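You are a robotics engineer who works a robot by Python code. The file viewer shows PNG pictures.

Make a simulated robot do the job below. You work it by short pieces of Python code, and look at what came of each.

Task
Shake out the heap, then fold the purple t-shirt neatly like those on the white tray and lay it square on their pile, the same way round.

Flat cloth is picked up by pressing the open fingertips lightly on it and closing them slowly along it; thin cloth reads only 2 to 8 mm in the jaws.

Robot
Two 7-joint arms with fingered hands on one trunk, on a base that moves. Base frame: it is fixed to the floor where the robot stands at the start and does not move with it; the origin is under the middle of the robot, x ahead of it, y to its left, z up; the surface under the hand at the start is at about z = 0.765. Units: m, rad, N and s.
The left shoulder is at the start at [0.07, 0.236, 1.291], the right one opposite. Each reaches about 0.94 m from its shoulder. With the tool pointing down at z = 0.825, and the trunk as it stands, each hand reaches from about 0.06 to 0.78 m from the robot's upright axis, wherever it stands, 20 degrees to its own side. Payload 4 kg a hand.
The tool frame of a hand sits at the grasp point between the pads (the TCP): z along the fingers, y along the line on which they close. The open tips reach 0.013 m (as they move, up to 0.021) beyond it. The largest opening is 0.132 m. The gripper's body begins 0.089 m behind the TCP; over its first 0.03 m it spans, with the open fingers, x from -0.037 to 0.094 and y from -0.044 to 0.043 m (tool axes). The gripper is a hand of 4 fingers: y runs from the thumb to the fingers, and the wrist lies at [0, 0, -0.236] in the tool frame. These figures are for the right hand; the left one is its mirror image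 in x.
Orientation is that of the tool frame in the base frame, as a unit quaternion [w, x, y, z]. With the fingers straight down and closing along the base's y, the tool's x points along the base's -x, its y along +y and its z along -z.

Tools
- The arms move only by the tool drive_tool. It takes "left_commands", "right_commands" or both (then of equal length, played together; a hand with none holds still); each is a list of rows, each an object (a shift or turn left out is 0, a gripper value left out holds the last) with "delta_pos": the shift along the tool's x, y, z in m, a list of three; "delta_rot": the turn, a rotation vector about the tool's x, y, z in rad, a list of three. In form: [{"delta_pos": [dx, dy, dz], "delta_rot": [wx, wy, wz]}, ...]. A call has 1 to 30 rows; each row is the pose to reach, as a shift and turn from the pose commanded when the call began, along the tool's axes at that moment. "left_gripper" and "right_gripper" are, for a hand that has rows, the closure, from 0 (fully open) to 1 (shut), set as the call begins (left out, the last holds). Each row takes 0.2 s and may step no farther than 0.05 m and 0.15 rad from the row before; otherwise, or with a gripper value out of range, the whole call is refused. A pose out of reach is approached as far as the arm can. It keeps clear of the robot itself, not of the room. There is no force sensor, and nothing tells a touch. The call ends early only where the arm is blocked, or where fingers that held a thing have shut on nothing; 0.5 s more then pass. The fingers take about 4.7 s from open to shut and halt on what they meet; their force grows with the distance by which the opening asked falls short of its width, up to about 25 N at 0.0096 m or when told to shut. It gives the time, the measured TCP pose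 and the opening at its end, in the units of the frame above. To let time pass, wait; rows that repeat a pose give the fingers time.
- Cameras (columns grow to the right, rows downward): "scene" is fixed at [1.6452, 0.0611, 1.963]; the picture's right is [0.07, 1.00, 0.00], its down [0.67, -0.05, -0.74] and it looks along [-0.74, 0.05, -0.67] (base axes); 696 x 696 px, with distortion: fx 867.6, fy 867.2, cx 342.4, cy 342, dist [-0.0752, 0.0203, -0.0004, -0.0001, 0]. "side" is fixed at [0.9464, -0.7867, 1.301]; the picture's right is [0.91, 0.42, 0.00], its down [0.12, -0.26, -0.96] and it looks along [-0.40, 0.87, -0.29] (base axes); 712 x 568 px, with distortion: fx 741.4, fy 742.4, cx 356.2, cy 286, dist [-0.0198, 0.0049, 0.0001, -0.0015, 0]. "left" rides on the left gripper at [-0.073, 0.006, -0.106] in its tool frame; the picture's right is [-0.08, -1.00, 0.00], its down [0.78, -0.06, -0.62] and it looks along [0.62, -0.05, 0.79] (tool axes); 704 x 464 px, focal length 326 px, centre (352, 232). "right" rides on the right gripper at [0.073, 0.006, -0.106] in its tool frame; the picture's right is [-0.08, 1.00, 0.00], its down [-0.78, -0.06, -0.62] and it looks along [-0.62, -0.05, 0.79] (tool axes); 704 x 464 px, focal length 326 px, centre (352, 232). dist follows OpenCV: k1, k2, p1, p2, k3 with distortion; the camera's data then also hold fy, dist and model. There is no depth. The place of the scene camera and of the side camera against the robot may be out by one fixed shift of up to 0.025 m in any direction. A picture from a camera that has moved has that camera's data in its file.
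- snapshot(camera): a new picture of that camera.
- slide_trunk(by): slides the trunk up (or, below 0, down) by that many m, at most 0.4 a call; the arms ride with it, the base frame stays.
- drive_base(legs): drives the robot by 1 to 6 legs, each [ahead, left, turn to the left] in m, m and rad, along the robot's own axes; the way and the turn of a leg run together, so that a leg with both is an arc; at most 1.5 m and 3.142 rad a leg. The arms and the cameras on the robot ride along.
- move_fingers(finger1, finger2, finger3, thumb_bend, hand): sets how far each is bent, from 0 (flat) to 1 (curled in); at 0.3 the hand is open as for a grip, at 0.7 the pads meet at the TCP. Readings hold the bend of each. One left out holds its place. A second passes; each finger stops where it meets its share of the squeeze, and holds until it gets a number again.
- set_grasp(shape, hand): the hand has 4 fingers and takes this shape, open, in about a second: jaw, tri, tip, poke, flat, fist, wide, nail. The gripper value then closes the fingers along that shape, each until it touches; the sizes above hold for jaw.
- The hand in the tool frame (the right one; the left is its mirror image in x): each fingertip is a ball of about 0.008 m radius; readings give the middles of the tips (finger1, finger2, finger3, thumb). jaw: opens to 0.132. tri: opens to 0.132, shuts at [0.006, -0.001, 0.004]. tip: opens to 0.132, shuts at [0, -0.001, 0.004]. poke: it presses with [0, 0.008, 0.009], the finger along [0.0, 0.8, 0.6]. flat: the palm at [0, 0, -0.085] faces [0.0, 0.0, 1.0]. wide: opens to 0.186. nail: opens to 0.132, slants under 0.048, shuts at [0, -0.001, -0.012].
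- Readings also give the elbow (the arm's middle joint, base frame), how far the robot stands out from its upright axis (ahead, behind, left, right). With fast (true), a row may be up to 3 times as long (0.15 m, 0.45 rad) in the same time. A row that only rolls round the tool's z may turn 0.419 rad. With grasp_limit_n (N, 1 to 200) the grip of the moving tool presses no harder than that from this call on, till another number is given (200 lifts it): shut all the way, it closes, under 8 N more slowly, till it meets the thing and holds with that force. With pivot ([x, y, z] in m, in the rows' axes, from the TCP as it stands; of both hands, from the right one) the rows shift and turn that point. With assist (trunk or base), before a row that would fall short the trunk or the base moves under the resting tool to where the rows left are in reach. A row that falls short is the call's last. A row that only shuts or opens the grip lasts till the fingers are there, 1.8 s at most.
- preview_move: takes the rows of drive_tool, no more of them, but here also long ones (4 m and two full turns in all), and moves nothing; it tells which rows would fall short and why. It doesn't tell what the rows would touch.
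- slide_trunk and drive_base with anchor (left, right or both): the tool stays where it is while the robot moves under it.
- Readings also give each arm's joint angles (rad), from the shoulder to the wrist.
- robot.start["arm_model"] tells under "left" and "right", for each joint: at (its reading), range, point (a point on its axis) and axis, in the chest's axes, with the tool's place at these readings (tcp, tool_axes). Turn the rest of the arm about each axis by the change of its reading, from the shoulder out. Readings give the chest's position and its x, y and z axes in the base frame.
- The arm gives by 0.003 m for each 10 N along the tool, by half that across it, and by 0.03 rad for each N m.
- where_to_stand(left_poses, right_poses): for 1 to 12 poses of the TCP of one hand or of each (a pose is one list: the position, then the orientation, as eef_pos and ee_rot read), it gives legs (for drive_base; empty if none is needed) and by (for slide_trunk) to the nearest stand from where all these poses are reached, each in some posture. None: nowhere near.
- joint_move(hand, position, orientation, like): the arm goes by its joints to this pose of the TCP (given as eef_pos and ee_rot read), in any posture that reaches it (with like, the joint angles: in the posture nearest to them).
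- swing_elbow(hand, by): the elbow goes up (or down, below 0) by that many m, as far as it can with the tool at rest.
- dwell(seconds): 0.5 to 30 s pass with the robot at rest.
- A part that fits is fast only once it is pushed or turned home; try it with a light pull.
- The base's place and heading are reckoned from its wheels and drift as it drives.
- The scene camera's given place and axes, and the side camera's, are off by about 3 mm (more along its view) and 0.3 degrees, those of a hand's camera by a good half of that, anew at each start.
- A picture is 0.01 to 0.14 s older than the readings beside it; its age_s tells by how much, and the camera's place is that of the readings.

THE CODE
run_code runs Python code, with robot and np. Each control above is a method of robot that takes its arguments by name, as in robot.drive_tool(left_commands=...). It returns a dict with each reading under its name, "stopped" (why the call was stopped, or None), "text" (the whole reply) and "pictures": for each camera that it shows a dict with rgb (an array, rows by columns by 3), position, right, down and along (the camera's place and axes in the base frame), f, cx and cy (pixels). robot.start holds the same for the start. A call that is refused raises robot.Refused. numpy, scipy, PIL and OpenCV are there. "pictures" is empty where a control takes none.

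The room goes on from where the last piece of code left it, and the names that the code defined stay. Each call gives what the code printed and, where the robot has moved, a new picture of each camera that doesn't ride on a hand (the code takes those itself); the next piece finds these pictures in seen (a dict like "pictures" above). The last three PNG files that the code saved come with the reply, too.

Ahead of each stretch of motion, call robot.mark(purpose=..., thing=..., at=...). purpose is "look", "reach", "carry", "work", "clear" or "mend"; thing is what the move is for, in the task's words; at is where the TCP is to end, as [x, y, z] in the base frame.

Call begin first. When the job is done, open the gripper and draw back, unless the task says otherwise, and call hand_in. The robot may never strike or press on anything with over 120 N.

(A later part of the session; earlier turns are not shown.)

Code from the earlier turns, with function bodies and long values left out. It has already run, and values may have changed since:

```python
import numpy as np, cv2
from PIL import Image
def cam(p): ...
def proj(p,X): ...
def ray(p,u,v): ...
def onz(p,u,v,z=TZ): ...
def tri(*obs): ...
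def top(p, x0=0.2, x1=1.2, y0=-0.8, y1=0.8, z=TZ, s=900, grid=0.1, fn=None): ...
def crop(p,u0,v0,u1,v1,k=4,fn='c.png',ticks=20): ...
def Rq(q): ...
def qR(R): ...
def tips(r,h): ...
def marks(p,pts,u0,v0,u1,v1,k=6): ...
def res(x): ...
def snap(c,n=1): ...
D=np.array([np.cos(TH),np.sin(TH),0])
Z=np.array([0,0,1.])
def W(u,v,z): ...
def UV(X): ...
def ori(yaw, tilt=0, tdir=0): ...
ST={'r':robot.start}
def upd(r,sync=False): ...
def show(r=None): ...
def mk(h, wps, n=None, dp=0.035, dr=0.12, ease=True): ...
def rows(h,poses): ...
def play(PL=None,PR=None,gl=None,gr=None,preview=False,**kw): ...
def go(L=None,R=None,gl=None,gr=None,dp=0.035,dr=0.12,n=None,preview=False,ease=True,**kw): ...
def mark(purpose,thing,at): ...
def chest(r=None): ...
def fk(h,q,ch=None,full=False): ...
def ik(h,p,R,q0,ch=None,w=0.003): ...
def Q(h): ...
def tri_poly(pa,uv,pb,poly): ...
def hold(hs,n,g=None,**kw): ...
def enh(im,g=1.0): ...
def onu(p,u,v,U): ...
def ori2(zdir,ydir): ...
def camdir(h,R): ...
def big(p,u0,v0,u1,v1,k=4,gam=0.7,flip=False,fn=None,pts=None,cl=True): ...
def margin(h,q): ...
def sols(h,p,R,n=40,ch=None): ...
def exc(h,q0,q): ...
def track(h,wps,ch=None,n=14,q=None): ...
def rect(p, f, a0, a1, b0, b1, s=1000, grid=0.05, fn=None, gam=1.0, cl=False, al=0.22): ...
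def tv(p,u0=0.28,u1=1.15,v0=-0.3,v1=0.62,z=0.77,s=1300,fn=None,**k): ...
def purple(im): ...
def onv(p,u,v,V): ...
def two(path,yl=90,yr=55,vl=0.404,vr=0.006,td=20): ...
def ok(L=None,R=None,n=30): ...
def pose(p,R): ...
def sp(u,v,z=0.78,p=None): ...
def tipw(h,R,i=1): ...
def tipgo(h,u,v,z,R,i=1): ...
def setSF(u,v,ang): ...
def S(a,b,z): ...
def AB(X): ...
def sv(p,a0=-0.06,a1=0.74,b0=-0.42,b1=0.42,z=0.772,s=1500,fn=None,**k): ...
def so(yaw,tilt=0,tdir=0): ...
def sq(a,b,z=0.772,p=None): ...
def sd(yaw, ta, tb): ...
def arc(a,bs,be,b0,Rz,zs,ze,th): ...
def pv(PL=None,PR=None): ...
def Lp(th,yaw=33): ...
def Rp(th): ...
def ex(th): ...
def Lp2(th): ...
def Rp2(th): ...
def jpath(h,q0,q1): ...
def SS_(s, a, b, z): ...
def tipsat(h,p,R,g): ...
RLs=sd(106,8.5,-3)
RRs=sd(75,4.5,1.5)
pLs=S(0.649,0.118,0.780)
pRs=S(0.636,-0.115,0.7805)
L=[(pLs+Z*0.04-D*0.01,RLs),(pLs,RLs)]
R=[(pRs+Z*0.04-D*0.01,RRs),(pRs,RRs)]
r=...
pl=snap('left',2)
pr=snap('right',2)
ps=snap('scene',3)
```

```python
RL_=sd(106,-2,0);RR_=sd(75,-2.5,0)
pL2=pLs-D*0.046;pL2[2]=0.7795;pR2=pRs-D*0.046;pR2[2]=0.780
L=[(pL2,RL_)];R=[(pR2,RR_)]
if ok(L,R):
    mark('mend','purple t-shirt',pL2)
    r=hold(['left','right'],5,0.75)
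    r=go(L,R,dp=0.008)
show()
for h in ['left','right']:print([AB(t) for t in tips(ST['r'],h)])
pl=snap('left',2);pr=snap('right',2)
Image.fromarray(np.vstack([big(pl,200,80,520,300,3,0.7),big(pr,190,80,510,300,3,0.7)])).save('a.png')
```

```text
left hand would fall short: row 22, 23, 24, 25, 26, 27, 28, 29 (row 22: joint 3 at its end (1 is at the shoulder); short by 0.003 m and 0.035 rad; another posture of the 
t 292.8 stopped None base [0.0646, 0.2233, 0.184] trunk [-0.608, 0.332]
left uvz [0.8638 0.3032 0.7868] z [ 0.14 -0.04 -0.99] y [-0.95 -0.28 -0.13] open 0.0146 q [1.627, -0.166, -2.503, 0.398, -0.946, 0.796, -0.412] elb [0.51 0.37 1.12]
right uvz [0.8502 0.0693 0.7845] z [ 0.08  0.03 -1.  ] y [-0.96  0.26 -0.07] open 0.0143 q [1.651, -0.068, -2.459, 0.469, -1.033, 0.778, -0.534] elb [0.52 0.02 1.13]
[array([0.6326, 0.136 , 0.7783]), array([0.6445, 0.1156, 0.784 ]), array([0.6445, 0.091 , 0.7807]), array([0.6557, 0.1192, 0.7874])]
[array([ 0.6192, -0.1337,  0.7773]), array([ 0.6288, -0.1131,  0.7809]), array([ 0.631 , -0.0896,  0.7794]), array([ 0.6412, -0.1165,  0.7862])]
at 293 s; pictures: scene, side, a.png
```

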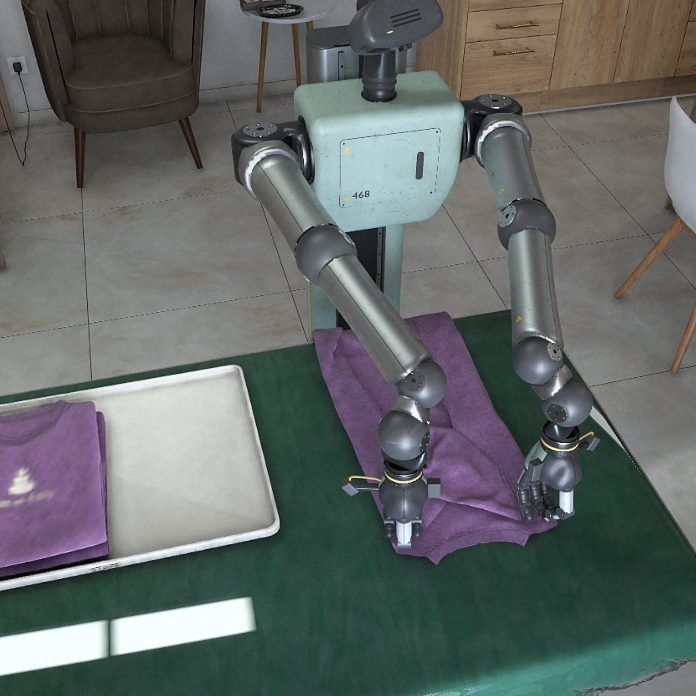

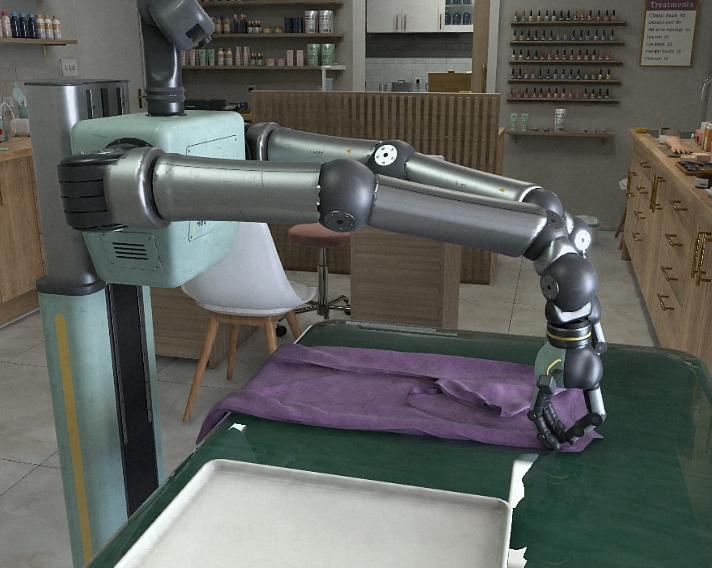

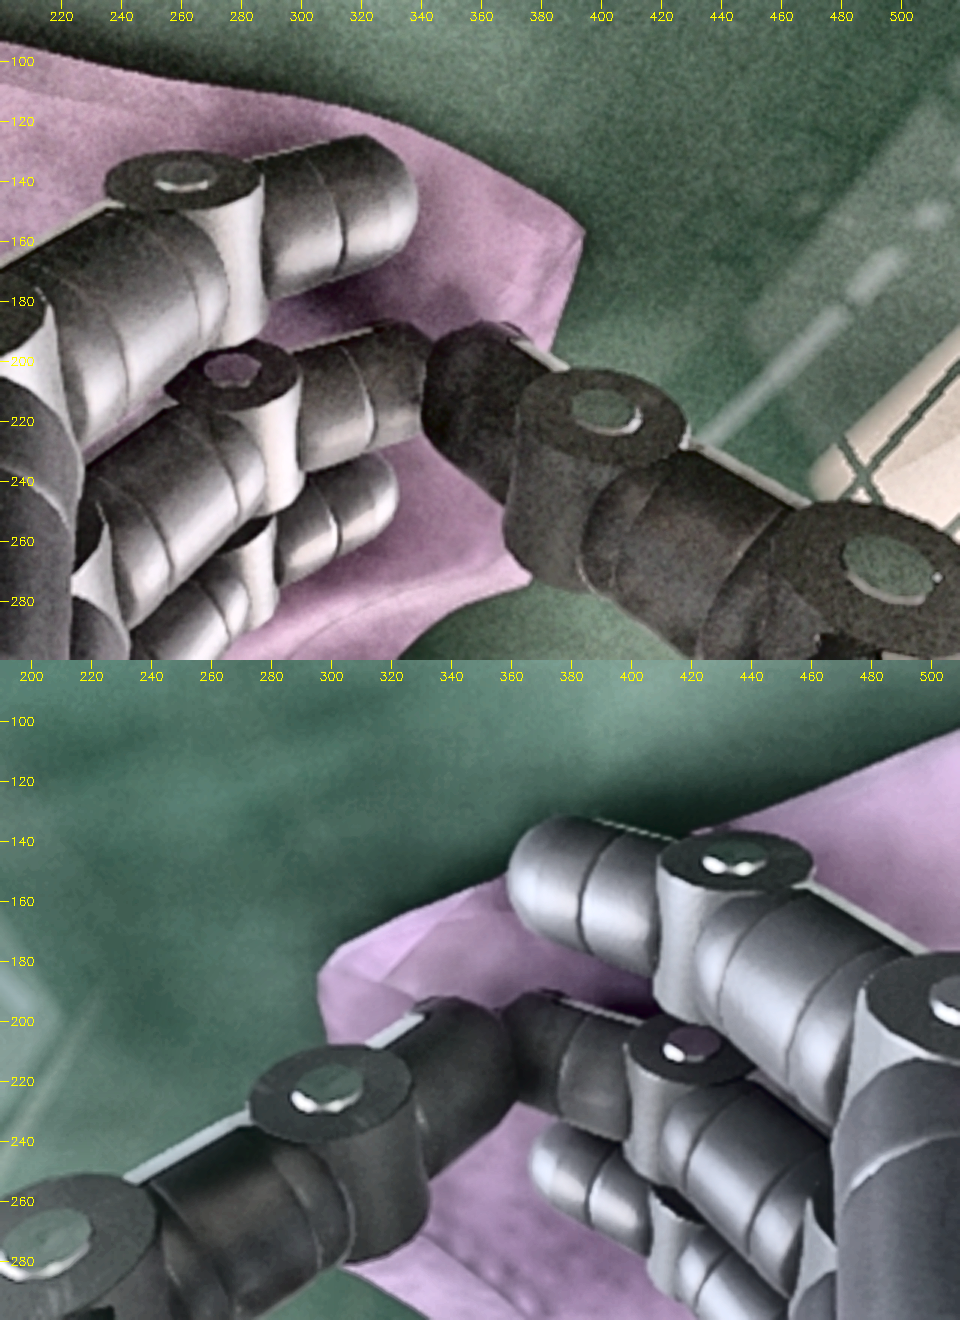

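```python
RL_=sd(106,-1.5,0);RR_=sd(75,-2.5,0)
pL2=pLs-D*0.05;pL2[2]=0.780;pR2=pRs-D*0.05;pR2[2]=0.7805
m=pLs-D*0.028;m[2]=0.7815;m2=pRs-D*0.028;m2[2]=0.7815
L=[(m,sd(106,4.5,-2)),(pL2,RL_)];R=[(m2,sd(75,1.5,1)),(pR2,RR_)]
if ok(L,R):
    mark('mend','purple t-shirt',pL2)
    r=hold(['left','right'],5,0.75)
    r=go(L,R,dp=0.008)
show()
for h in ['left','right']:print([AB(t) for t in tips(ST['r'],h)])
pl=snap('left',2);pr=snap('right',2)
Image.fromarray(np.vstack([big(pl,200,80,520,300,3,0.7),big(pr,190,80,510,300,3,0.7)])).save('a.png')
```

```text
t 298.4 stopped None base [0.0646, 0.2233, 0.184] trunk [-0.608, 0.332]
left uvz [0.8106 0.3035 0.7833] z [-0.02 -0.   -1.  ] y [-0.96 -0.28  0.02] open 0.0313 q [1.662, -0.183, -2.555, 0.489, -1.058, 0.911, -0.426] elb [0.51 0.37 1.13]
right uvz [0.7998 0.07   0.784 ] z [-0.04 -0.   -1.  ] y [-0.97  0.26  0.03] open 0.0323 q [1.702, -0.01, -2.353, 0.651, -1.176, 0.71, -0.562] elb [0.52 0.   1.15]
[array([0.567 , 0.1329, 0.7782]), array([0.5747, 0.1115, 0.7777]), array([0.581 , 0.0891, 0.7786]), array([0.624 , 0.1266, 0.7787])]
[array([ 0.5587, -0.1307,  0.7809]), array([ 0.5634, -0.1083,  0.7784]), array([ 0.5701, -0.0862,  0.7796]), array([ 0.6125, -0.1224,  0.7788])]
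at 298 s; pictures: scene, side, a.png
```

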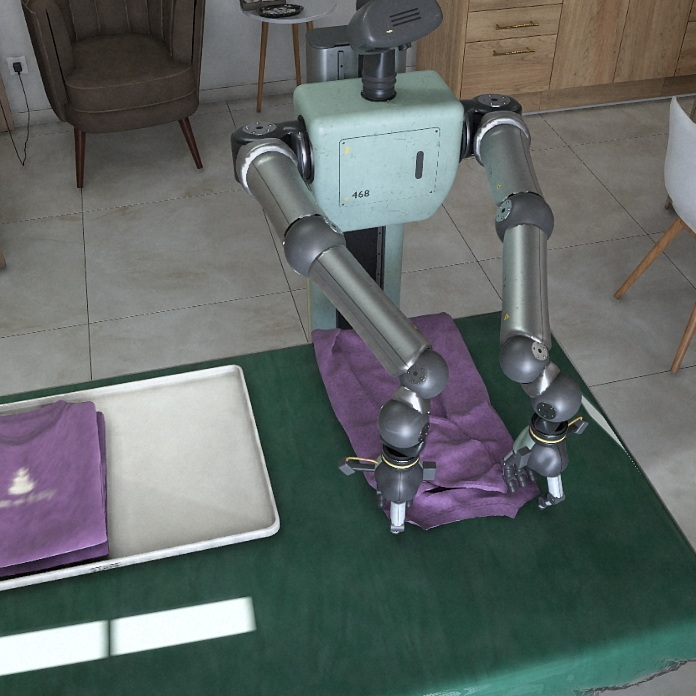

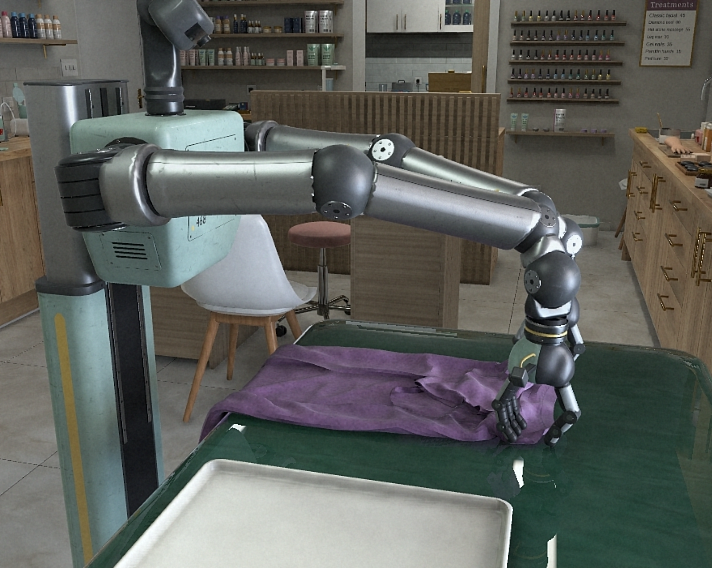

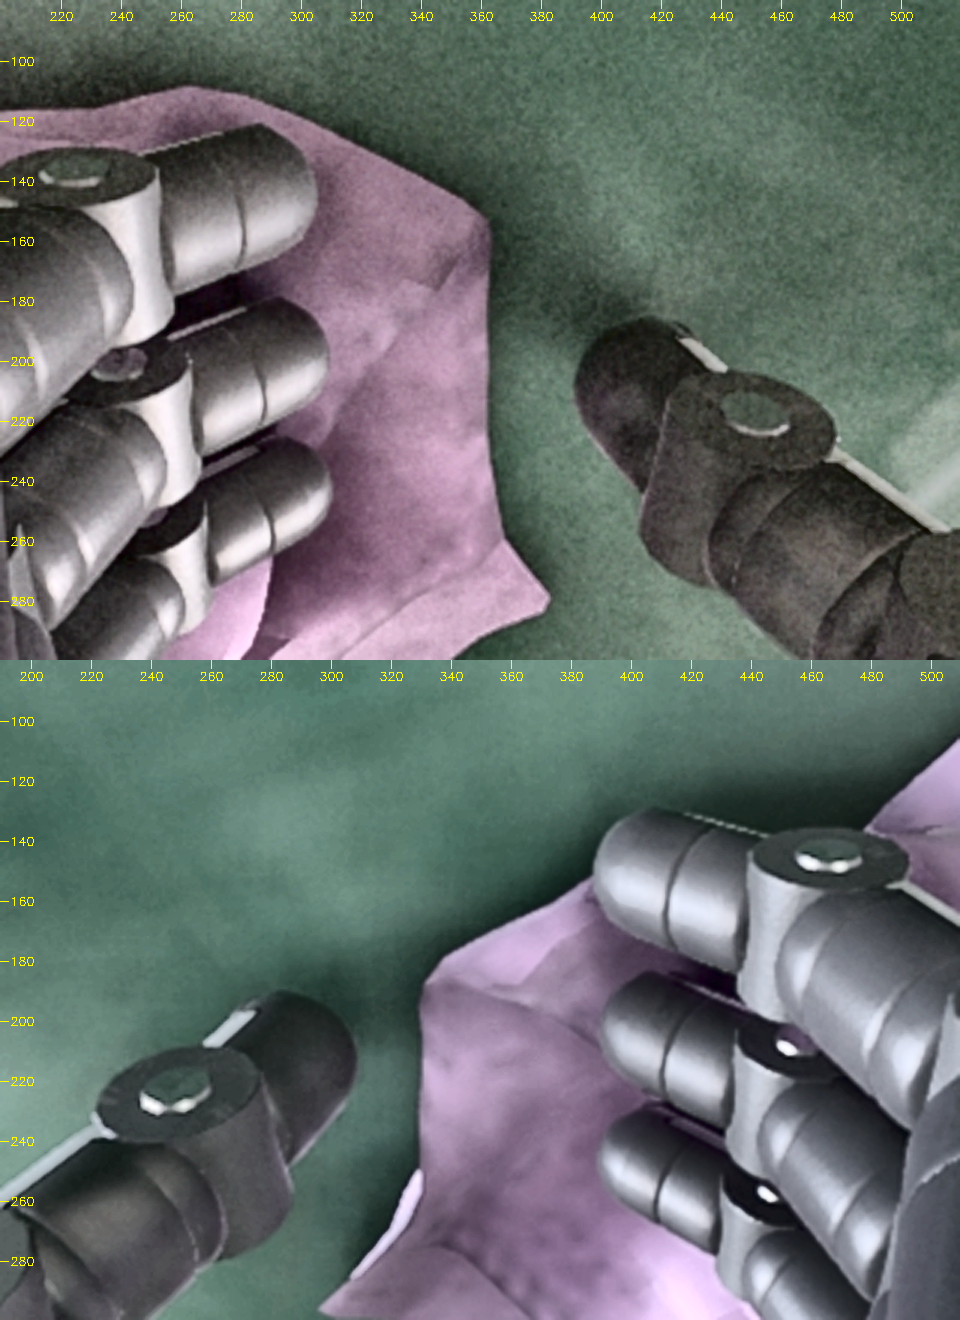

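```python
mark('reach','purple t-shirt',pL2)
r=hold(['left','right'],5,0.9)
pl=snap('left',1);pr=snap('right',1)
A=np.vstack([big(pl,240,100,480,300,3,0.7),big(pr,230,100,470,300,3,0.7)])
for h in ['left','right']:
    r=robot.move_fingers(finger2=0.8,thumb_bend=0.8,hand=h);upd(r)
for h in ['left','right']:print(r[h+'_bend'],r[h+'_opening'],[AB(t) for t in tips(ST['r'],h)])
pl=snap('left',2);pr=snap('right',2)
Image.fromarray(np.hstack([A,np.vstack([big(pl,240,100,480,300,3,0.7),big(pr,230,100,470,300,3,0.7)])])).save('a.png')
ps=snap('scene',3);big(ps,340,440,600,560,5,0.7,fn='b.png');
```

```text
[0.68, 0.71, 0.68, 0.71] 0.0146 [array([0.5798, 0.1358, 0.7773]), array([0.5923, 0.1157, 0.779 ]), array([0.5935, 0.0922, 0.7768]), array([0.6033, 0.1193, 0.7811])]
[0.69, 0.7, 0.68, 0.72] 0.0122 [array([ 0.5716, -0.1344,  0.7801]), array([ 0.5786, -0.1127,  0.7812]), array([ 0.5825, -0.0893,  0.7801]), array([ 0.5915, -0.1161,  0.7852])]
at 302 s; pictures: scene, side, a.png, b.png
```

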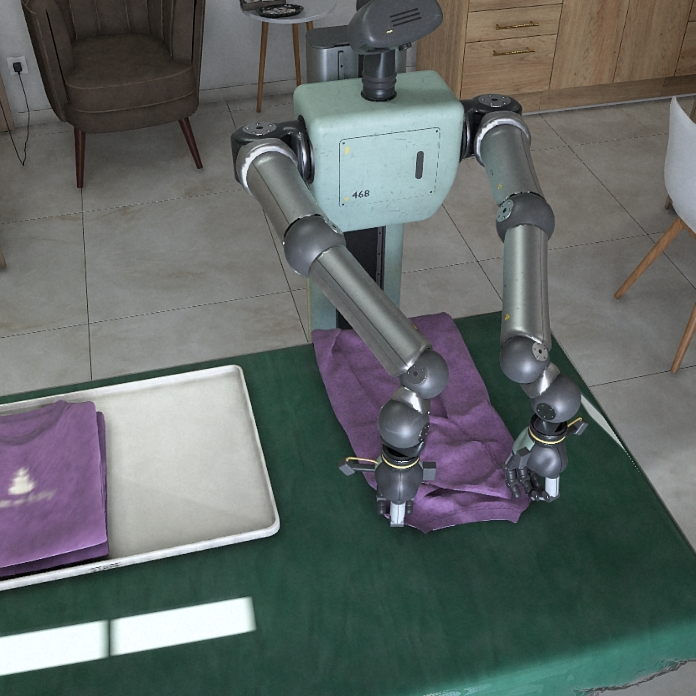

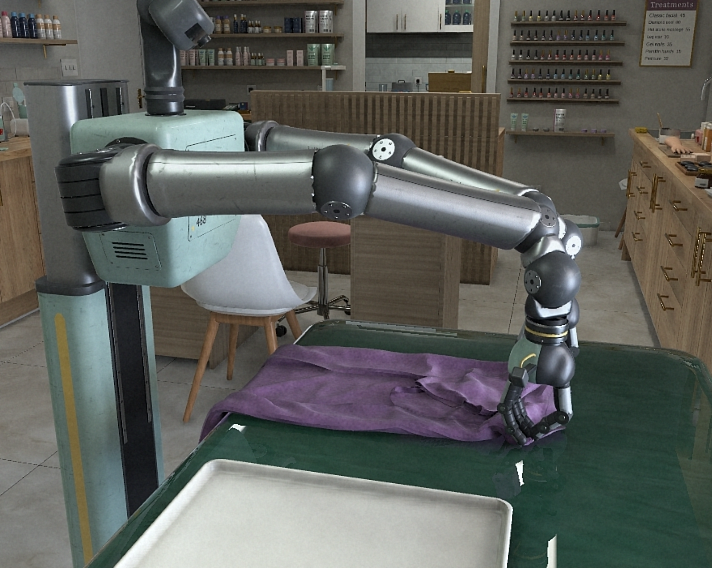

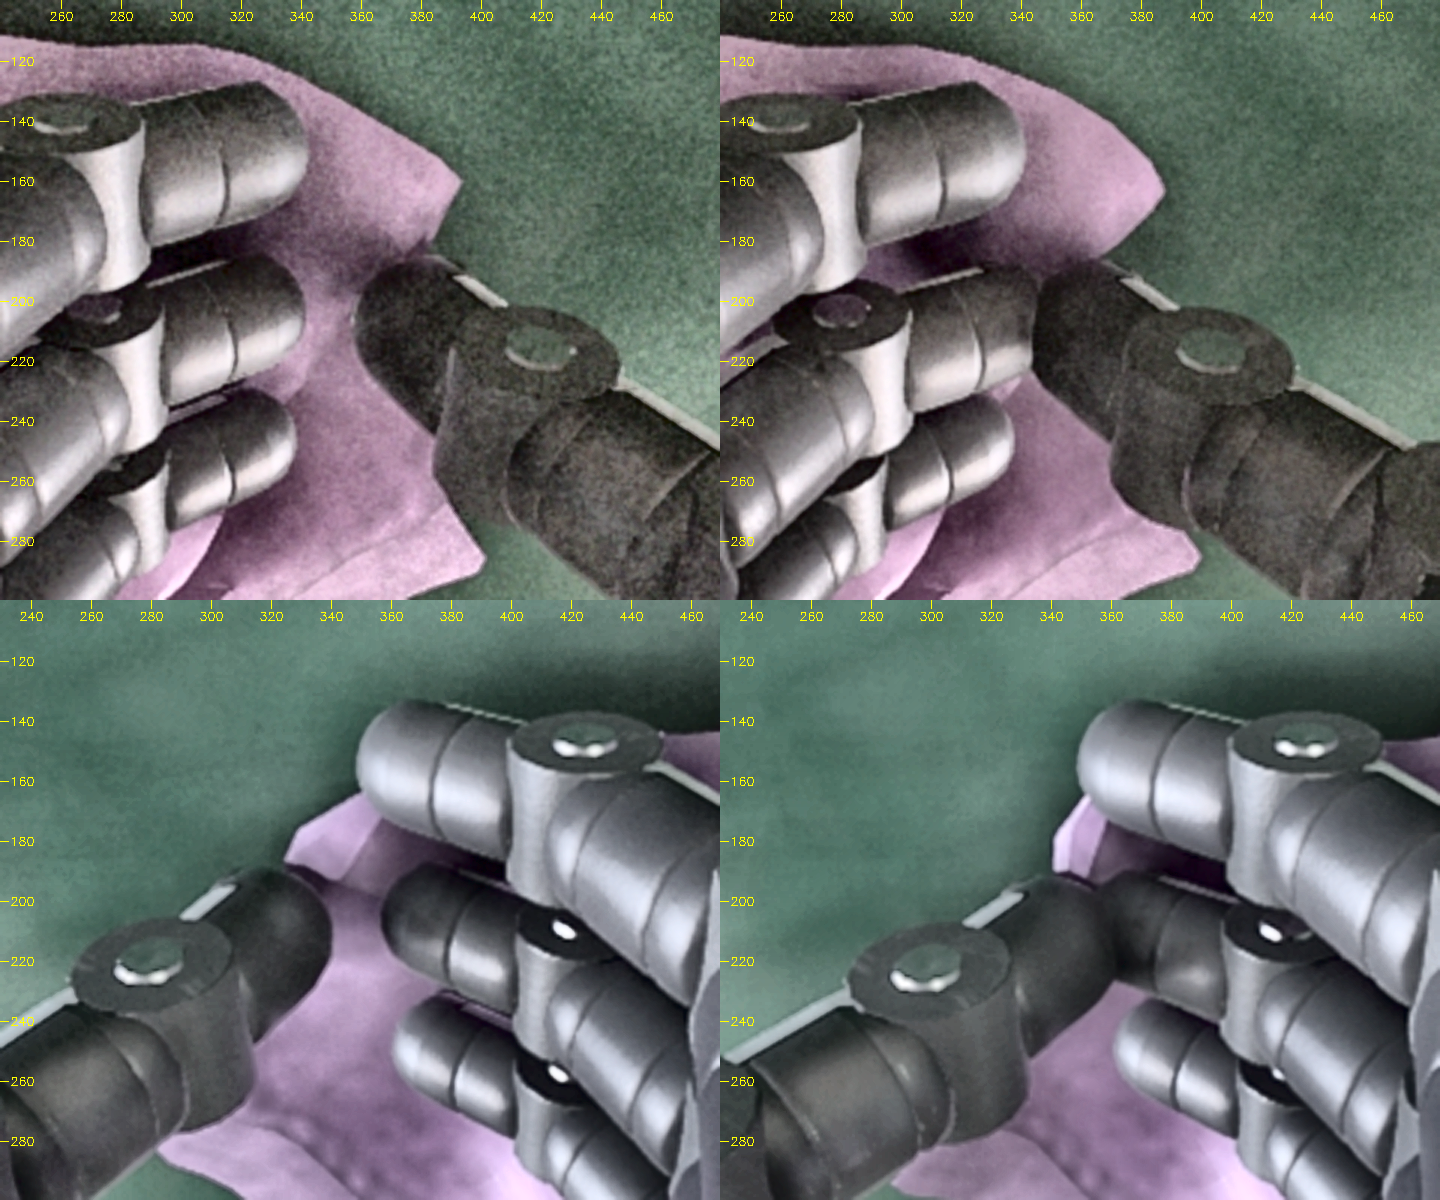

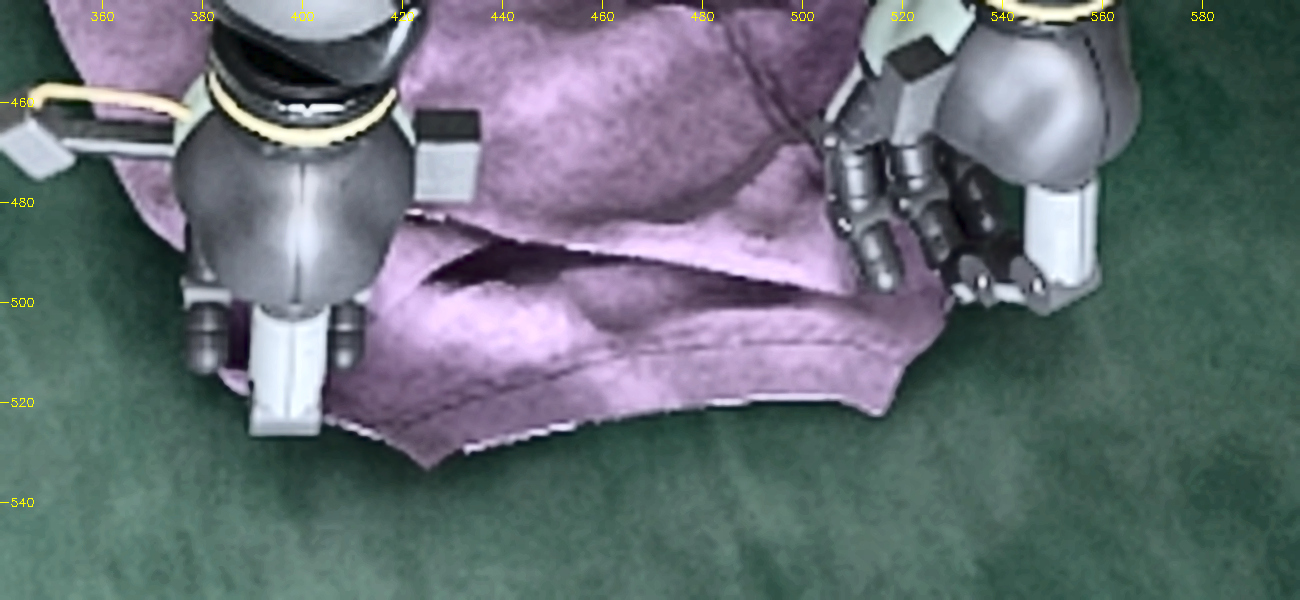

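```python
L=[(pL2+Z*0.022+D*0.006,sd(106,1,0))];R=[(pR2+Z*0.022+D*0.006,sd(75,0,0))]
mark('work','purple t-shirt',L[-1][0])
r=go(L,R,n=4)
show()
for h in ['left','right']:print(r[h+'_bend'],r[h+'_opening'],[AB(t) for t in tips(ST['r'],h)])
pl=snap('left',2);pr=snap('right',2)
Image.fromarray(np.vstack([big(pl,200,80,520,300,3,0.7),big(pr,190,80,510,300,3,0.7)])).save('a.png')
ps=snap('scene',3);pd=snap('side',3);big(ps,340,440,600,560,5,0.7,fn='b.png');big(pd,440,360,620,460,6,0.7,fn='c.png');
```

```text
t 304.2 stopped None base [0.0646, 0.2233, 0.184] trunk [-0.608, 0.332]
left uvz [0.8162 0.3041 0.7982] z [ 0.02 -0.   -1.  ] y [-0.96 -0.27 -0.02] open 0.0156 q [1.709, -0.134, -2.435, 0.567, -1.107, 0.785, -0.454] elb [0.51 0.38 1.15]
right uvz [0.8063 0.0702 0.8056] z [ 0. -0. -1.] y [-0.97  0.26 -0.  ] open 0.0122 q [1.754, 0.033, -2.292, 0.733, -1.189, 0.635, -0.545] elb [ 0.52 -0.01  1.17]
[0.66, 0.71, 0.67, 0.71] 0.0156 [array([0.584 , 0.1367, 0.7925]), array([0.5955, 0.1174, 0.7962]), array([0.5987, 0.0935, 0.7932]), array([0.6088, 0.1207, 0.7983])]
[0.69, 0.7, 0.68, 0.72] 0.0122 [array([ 0.578 , -0.134 ,  0.8011]), array([ 0.5849, -0.1123,  0.8025]), array([ 0.5888, -0.0889,  0.8014]), array([ 0.5976, -0.1156,  0.8069])]
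at 304 s; pictures: scene, side, a.png, b.png, c.png
```

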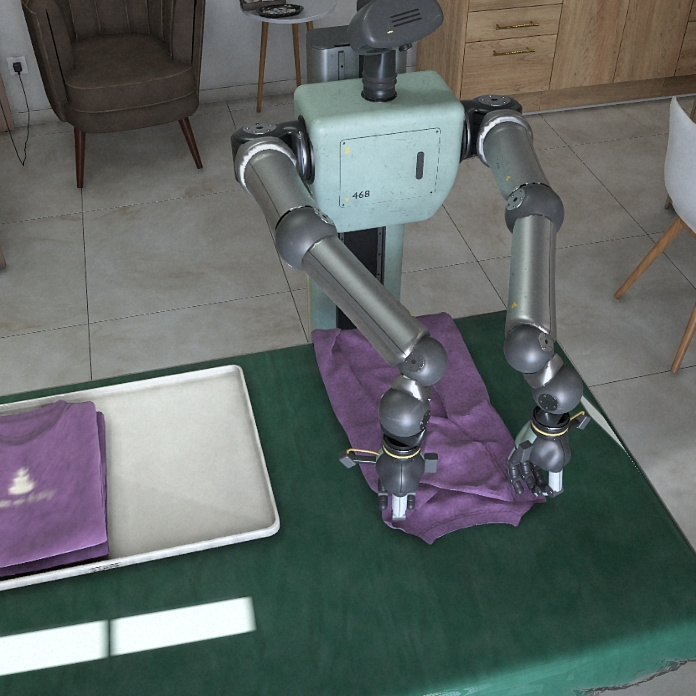

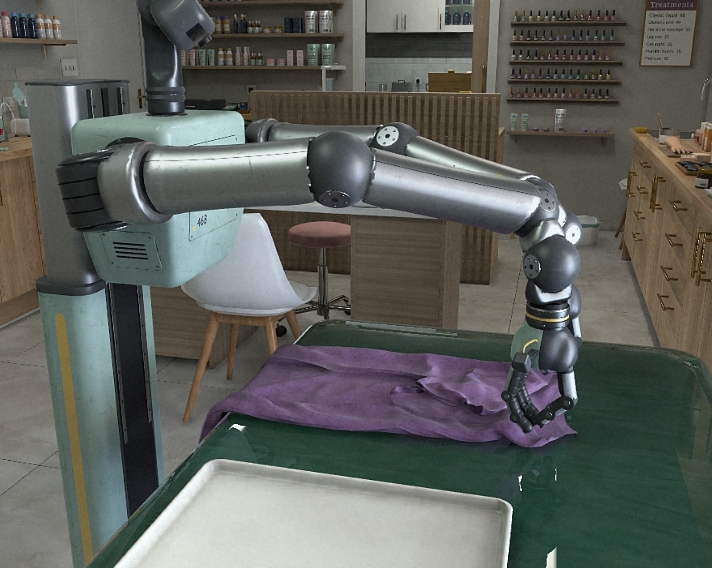

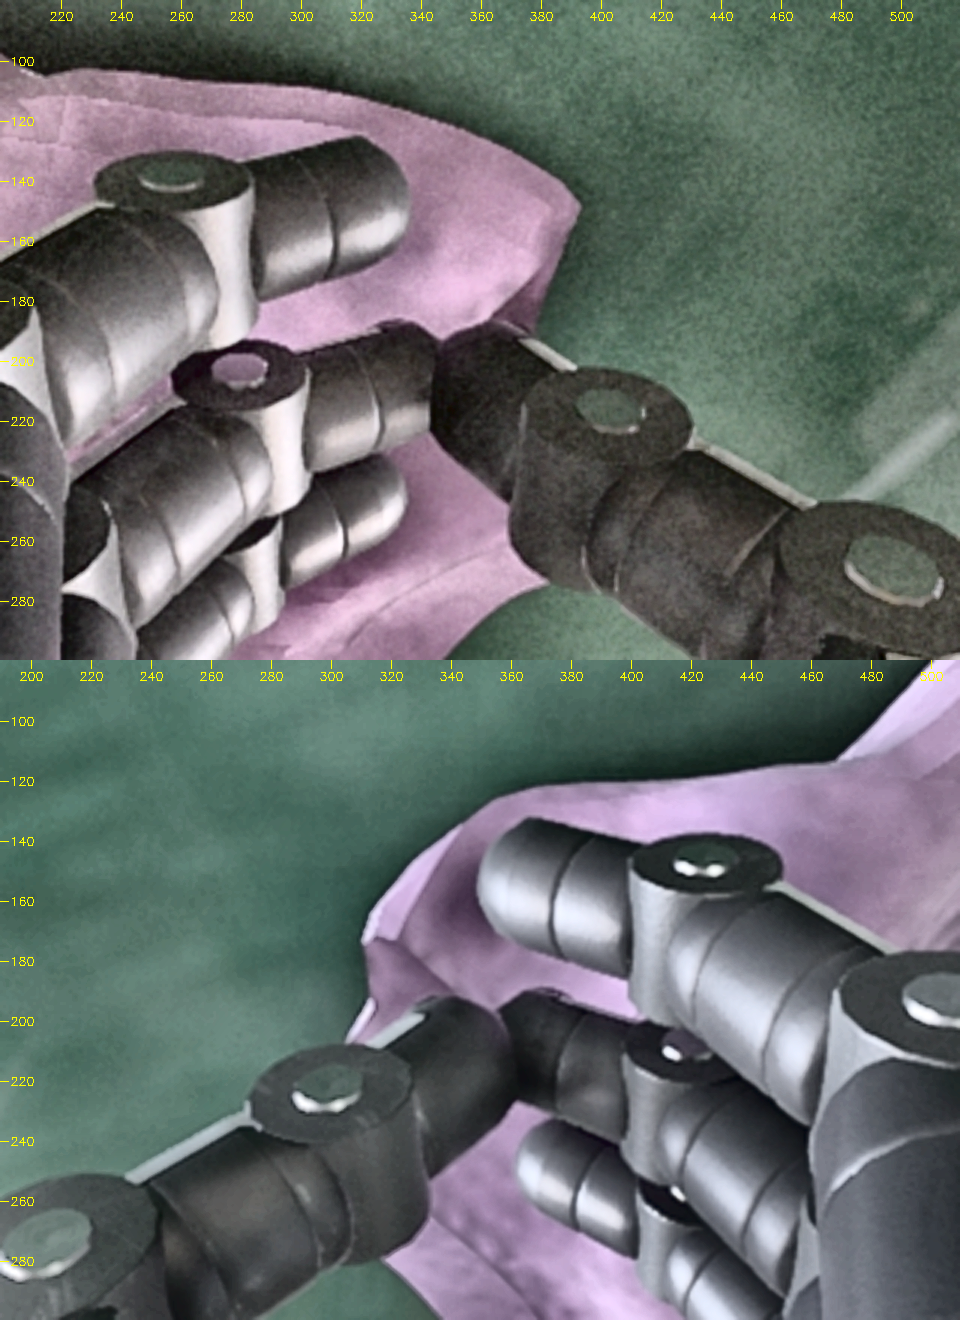

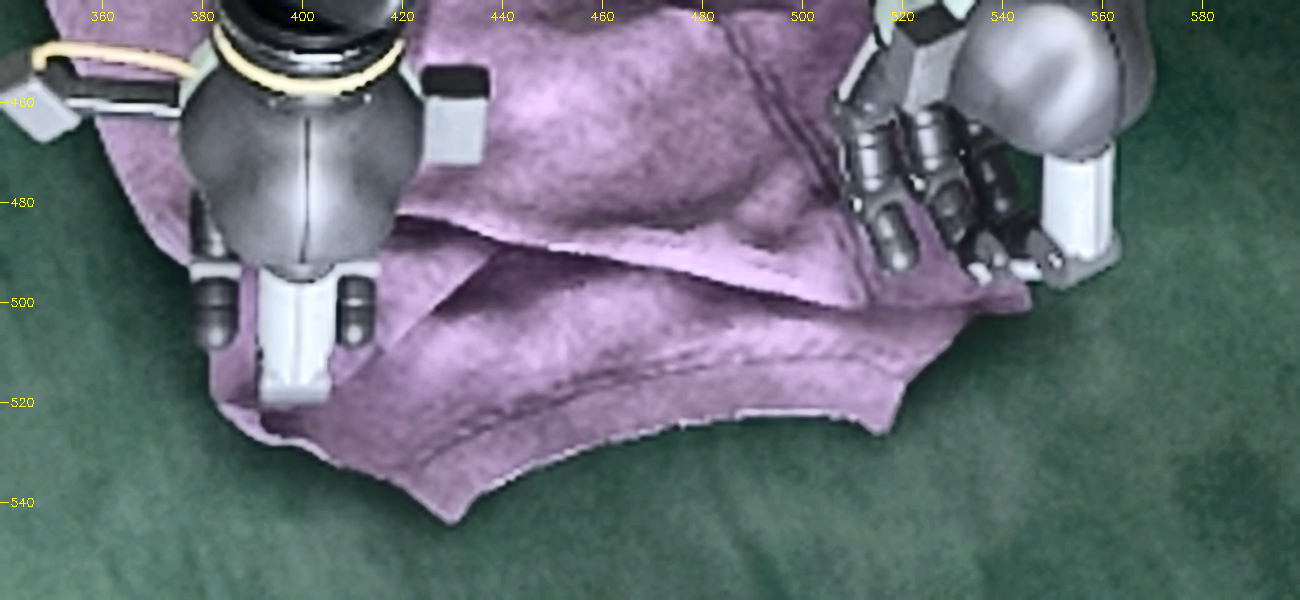

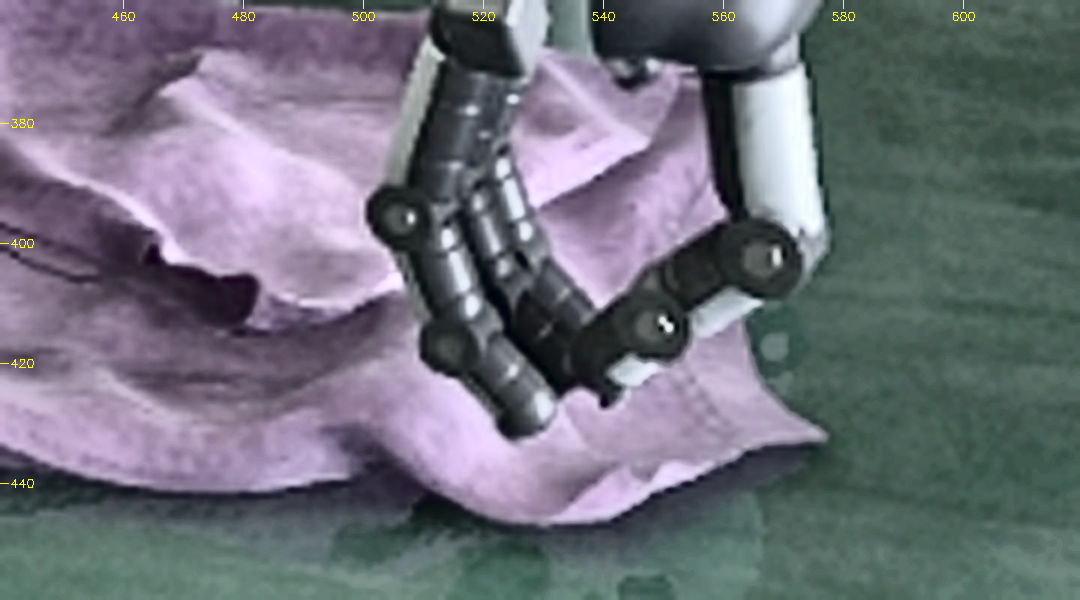

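```python
L=[(S(0.59,0.125,0.825),sd(90,1,0)),(S(0.575,0.135,0.85),sd(0,1,-5))];R=[(S(0.58,-0.12,0.83),sd(92,0,0)),(S(0.565,-0.13,0.85),sd(180,0,5))]
if ok(L,R):
    mark('mend','purple t-shirt',S(0.59,0.13,0.781))
    r=go(L,R,gl=0.74,gr=0.74,dr=0.13)
show()
ps=snap('scene',4);pl=snap('left',2);pr=snap('right',2)
k=dict(s=4000,gam=0.7,z=0.777)
A=np.hstack([sv(ps,0.50,0.66,-0.19,-0.03,**k),sv(ps,0.50,0.66,0.03,0.19,**k)])
B=np.hstack([sv(pr,0.50,0.66,-0.19,-0.03,**k),sv(pl,0.50,0.66,0.03,0.19,**k)])
Image.fromarray(np.vstack([A,B])).save('a.png')
Image.fromarray(np.vstack([pl['rgb'],pr['rgb']])).save('b.png')
pd=snap('side',3);big(pd,400,360,620,460,6,0.7,fn='c.png');
```

```text
t 308.9 stopped None base [0.0646, 0.2234, 0.184] trunk [-0.608, 0.332]
left uvz [0.786  0.3207 0.8459] z [ 0.02 -0.09 -1.  ] y [-0.    1.   -0.09] open 0.034 q [1.89, 0.134, -2.239, 1.019, -1.082, 0.618, -2.192] elb [0.51 0.47 1.22]
right uvz [0.7785 0.055  0.8532] z [ 0.    0.09 -1.  ] y [-0.   -1.   -0.09] open 0.034 q [1.915, 0.248, -2.227, 1.091, -1.124, 0.602, -2.251] elb [ 0.5  -0.09  1.23]
at 309 s; pictures: scene, side, a.png, b.png, c.png
```

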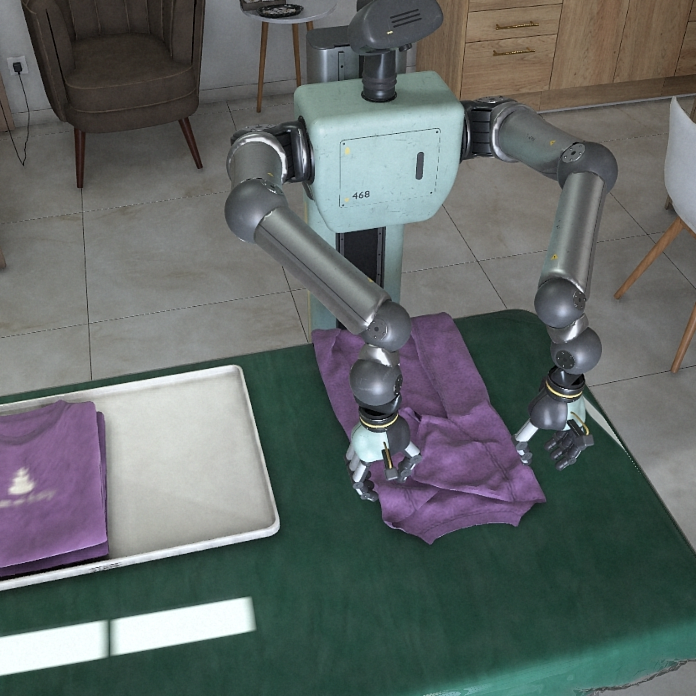

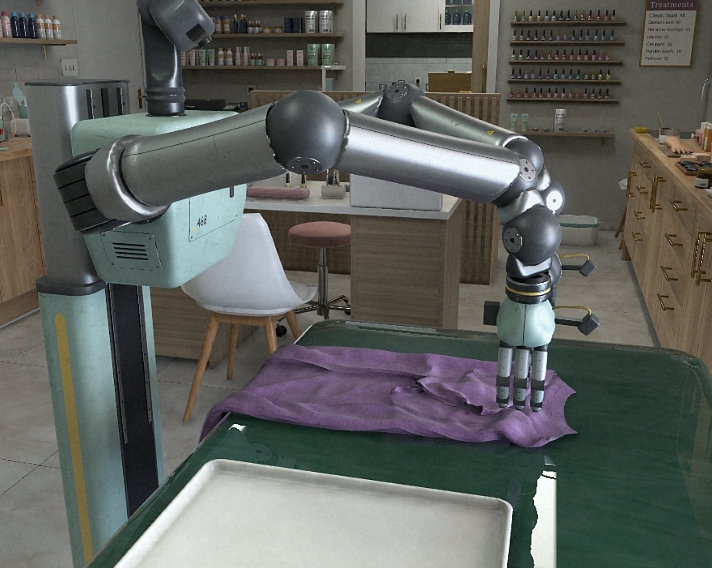

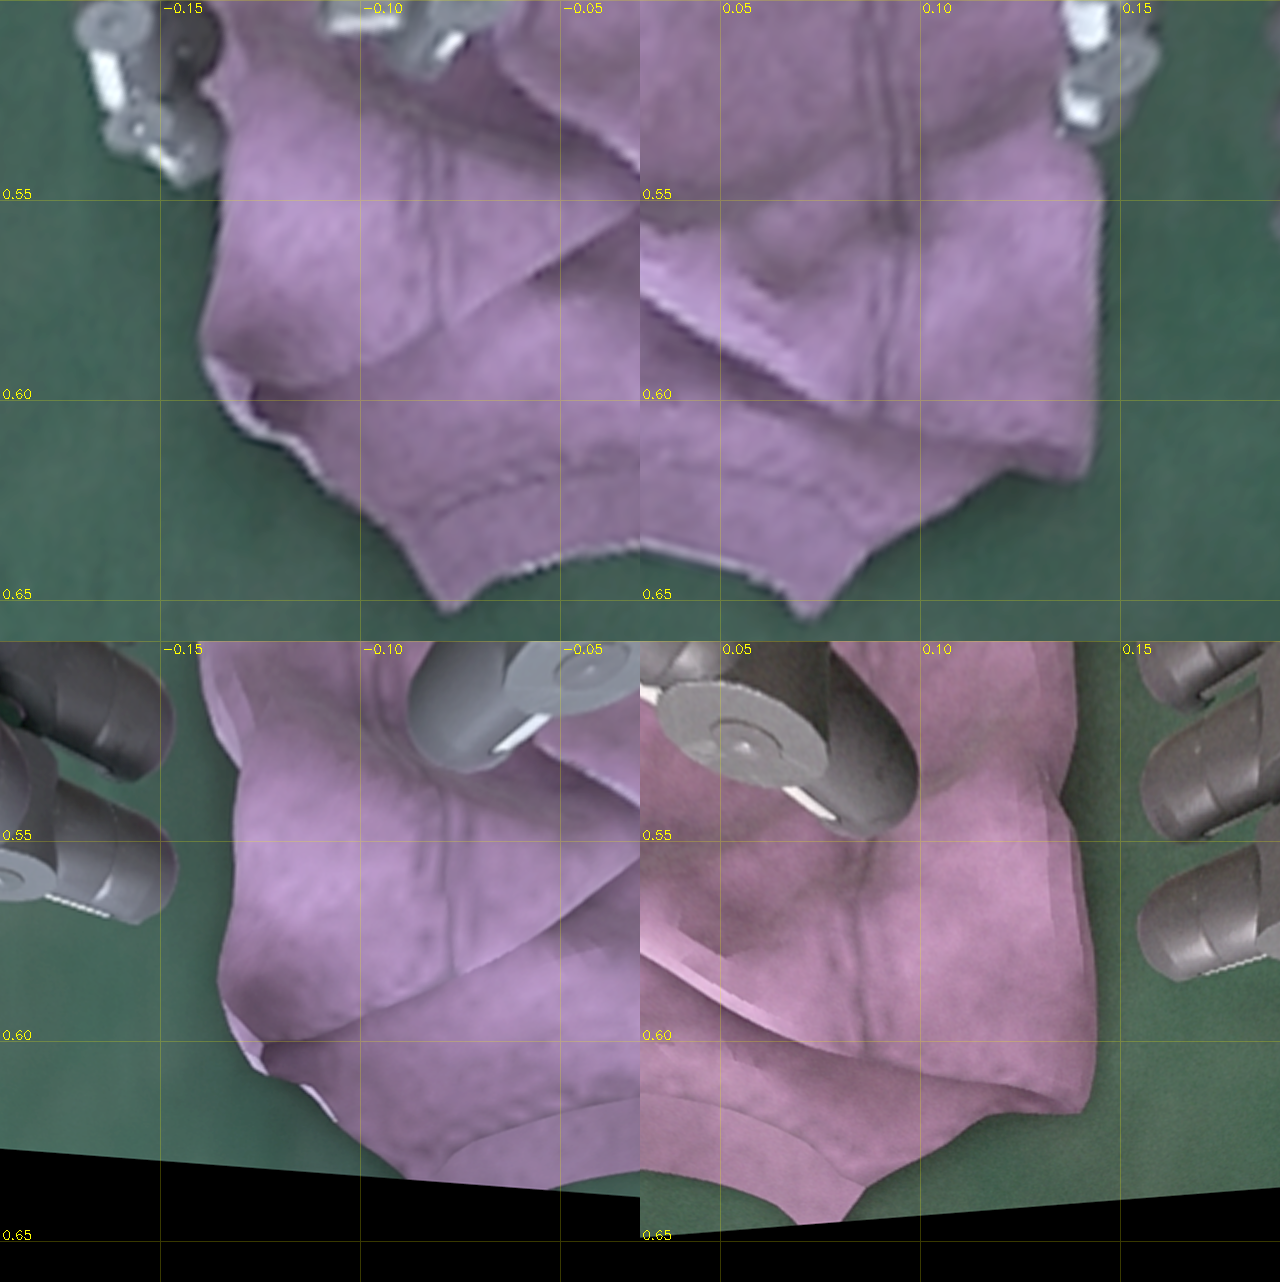

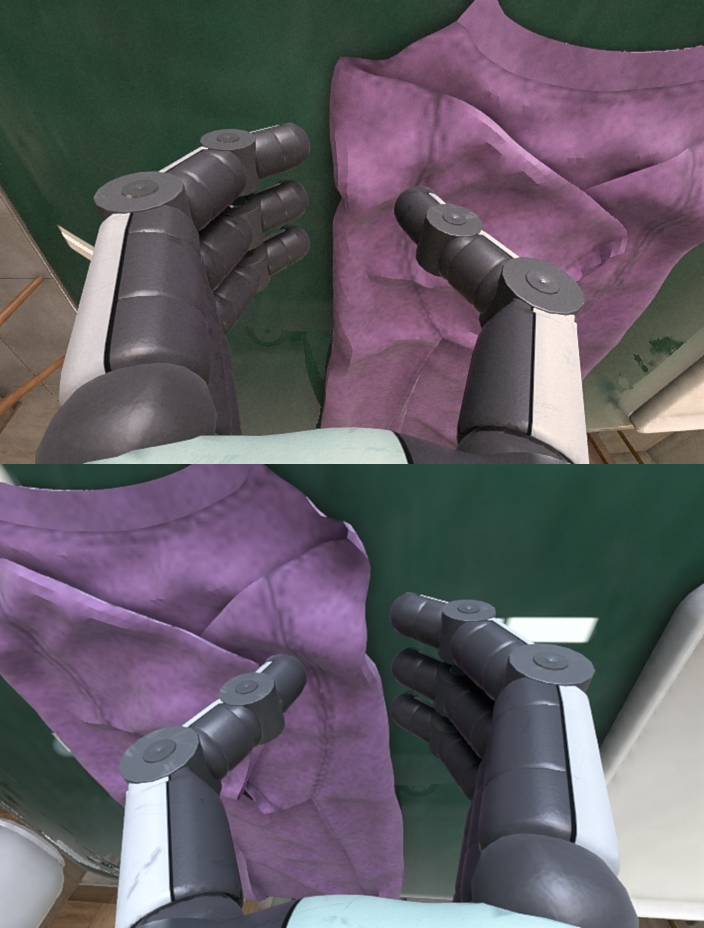

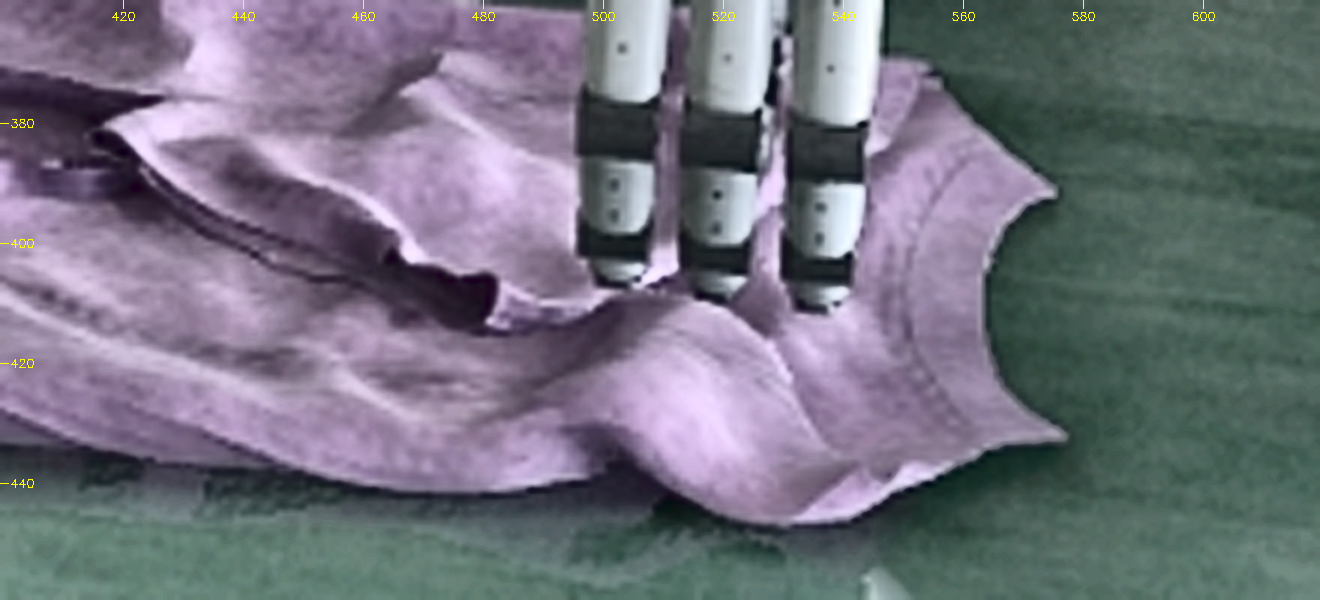

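```python
upd(ST['r'],True)
RL_=sd(0,0,-4);RR_=sd(180,0,4)
pL3=S(0.590,0.130,0.781);pR3=S(0.574,-0.123,0.781)
L=[(pL3+Z*0.03,RL_),(pL3,RL_)];R=[(pR3+Z*0.03,RR_),(pR3,RR_)]
if ok(L,R):
    r=go(L,R,gl=0.68,gr=0.68,dp=0.015)
show()
for h in ['left','right']:print([AB(t) for t in tips(ST['r'],h)])
pl=snap('left',2);pr=snap('right',2)
Image.fromarray(np.vstack([big(pl,200,80,520,300,3,0.7),big(pr,190,80,510,300,3,0.7)])).save('a.png')
```

```text
t 310.7 stopped None base [0.0646, 0.2234, 0.184] trunk [-0.608, 0.332]
left uvz [0.8018 0.3146 0.7828] z [-0.   -0.07 -1.  ] y [ 0.    1.   -0.07] open 0.0418 q [1.723, -0.002, -2.311, 0.737, -1.075, 0.681, -2.288] elb [0.52 0.42 1.16]
right uvz [0.7862 0.0618 0.7827] z [ 0.01  0.07 -1.  ] y [ 0.01 -1.   -0.07] open 0.0418 q [1.761, 0.195, -2.208, 0.97, -1.093, 0.524, -2.292] elb [ 0.52 -0.07  1.18]
[array([0.6134, 0.1584, 0.7756]), array([0.59  , 0.1583, 0.7762]), array([0.5663, 0.1579, 0.7761]), array([0.5902, 0.0988, 0.781 ])]
[array([ 0.5966, -0.1516,  0.7754]), array([ 0.5746, -0.1519,  0.7758]), array([ 0.551 , -0.1513,  0.7758]), array([ 0.5746, -0.0919,  0.7809])]
at 311 s; pictures: scene, side, a.png
```

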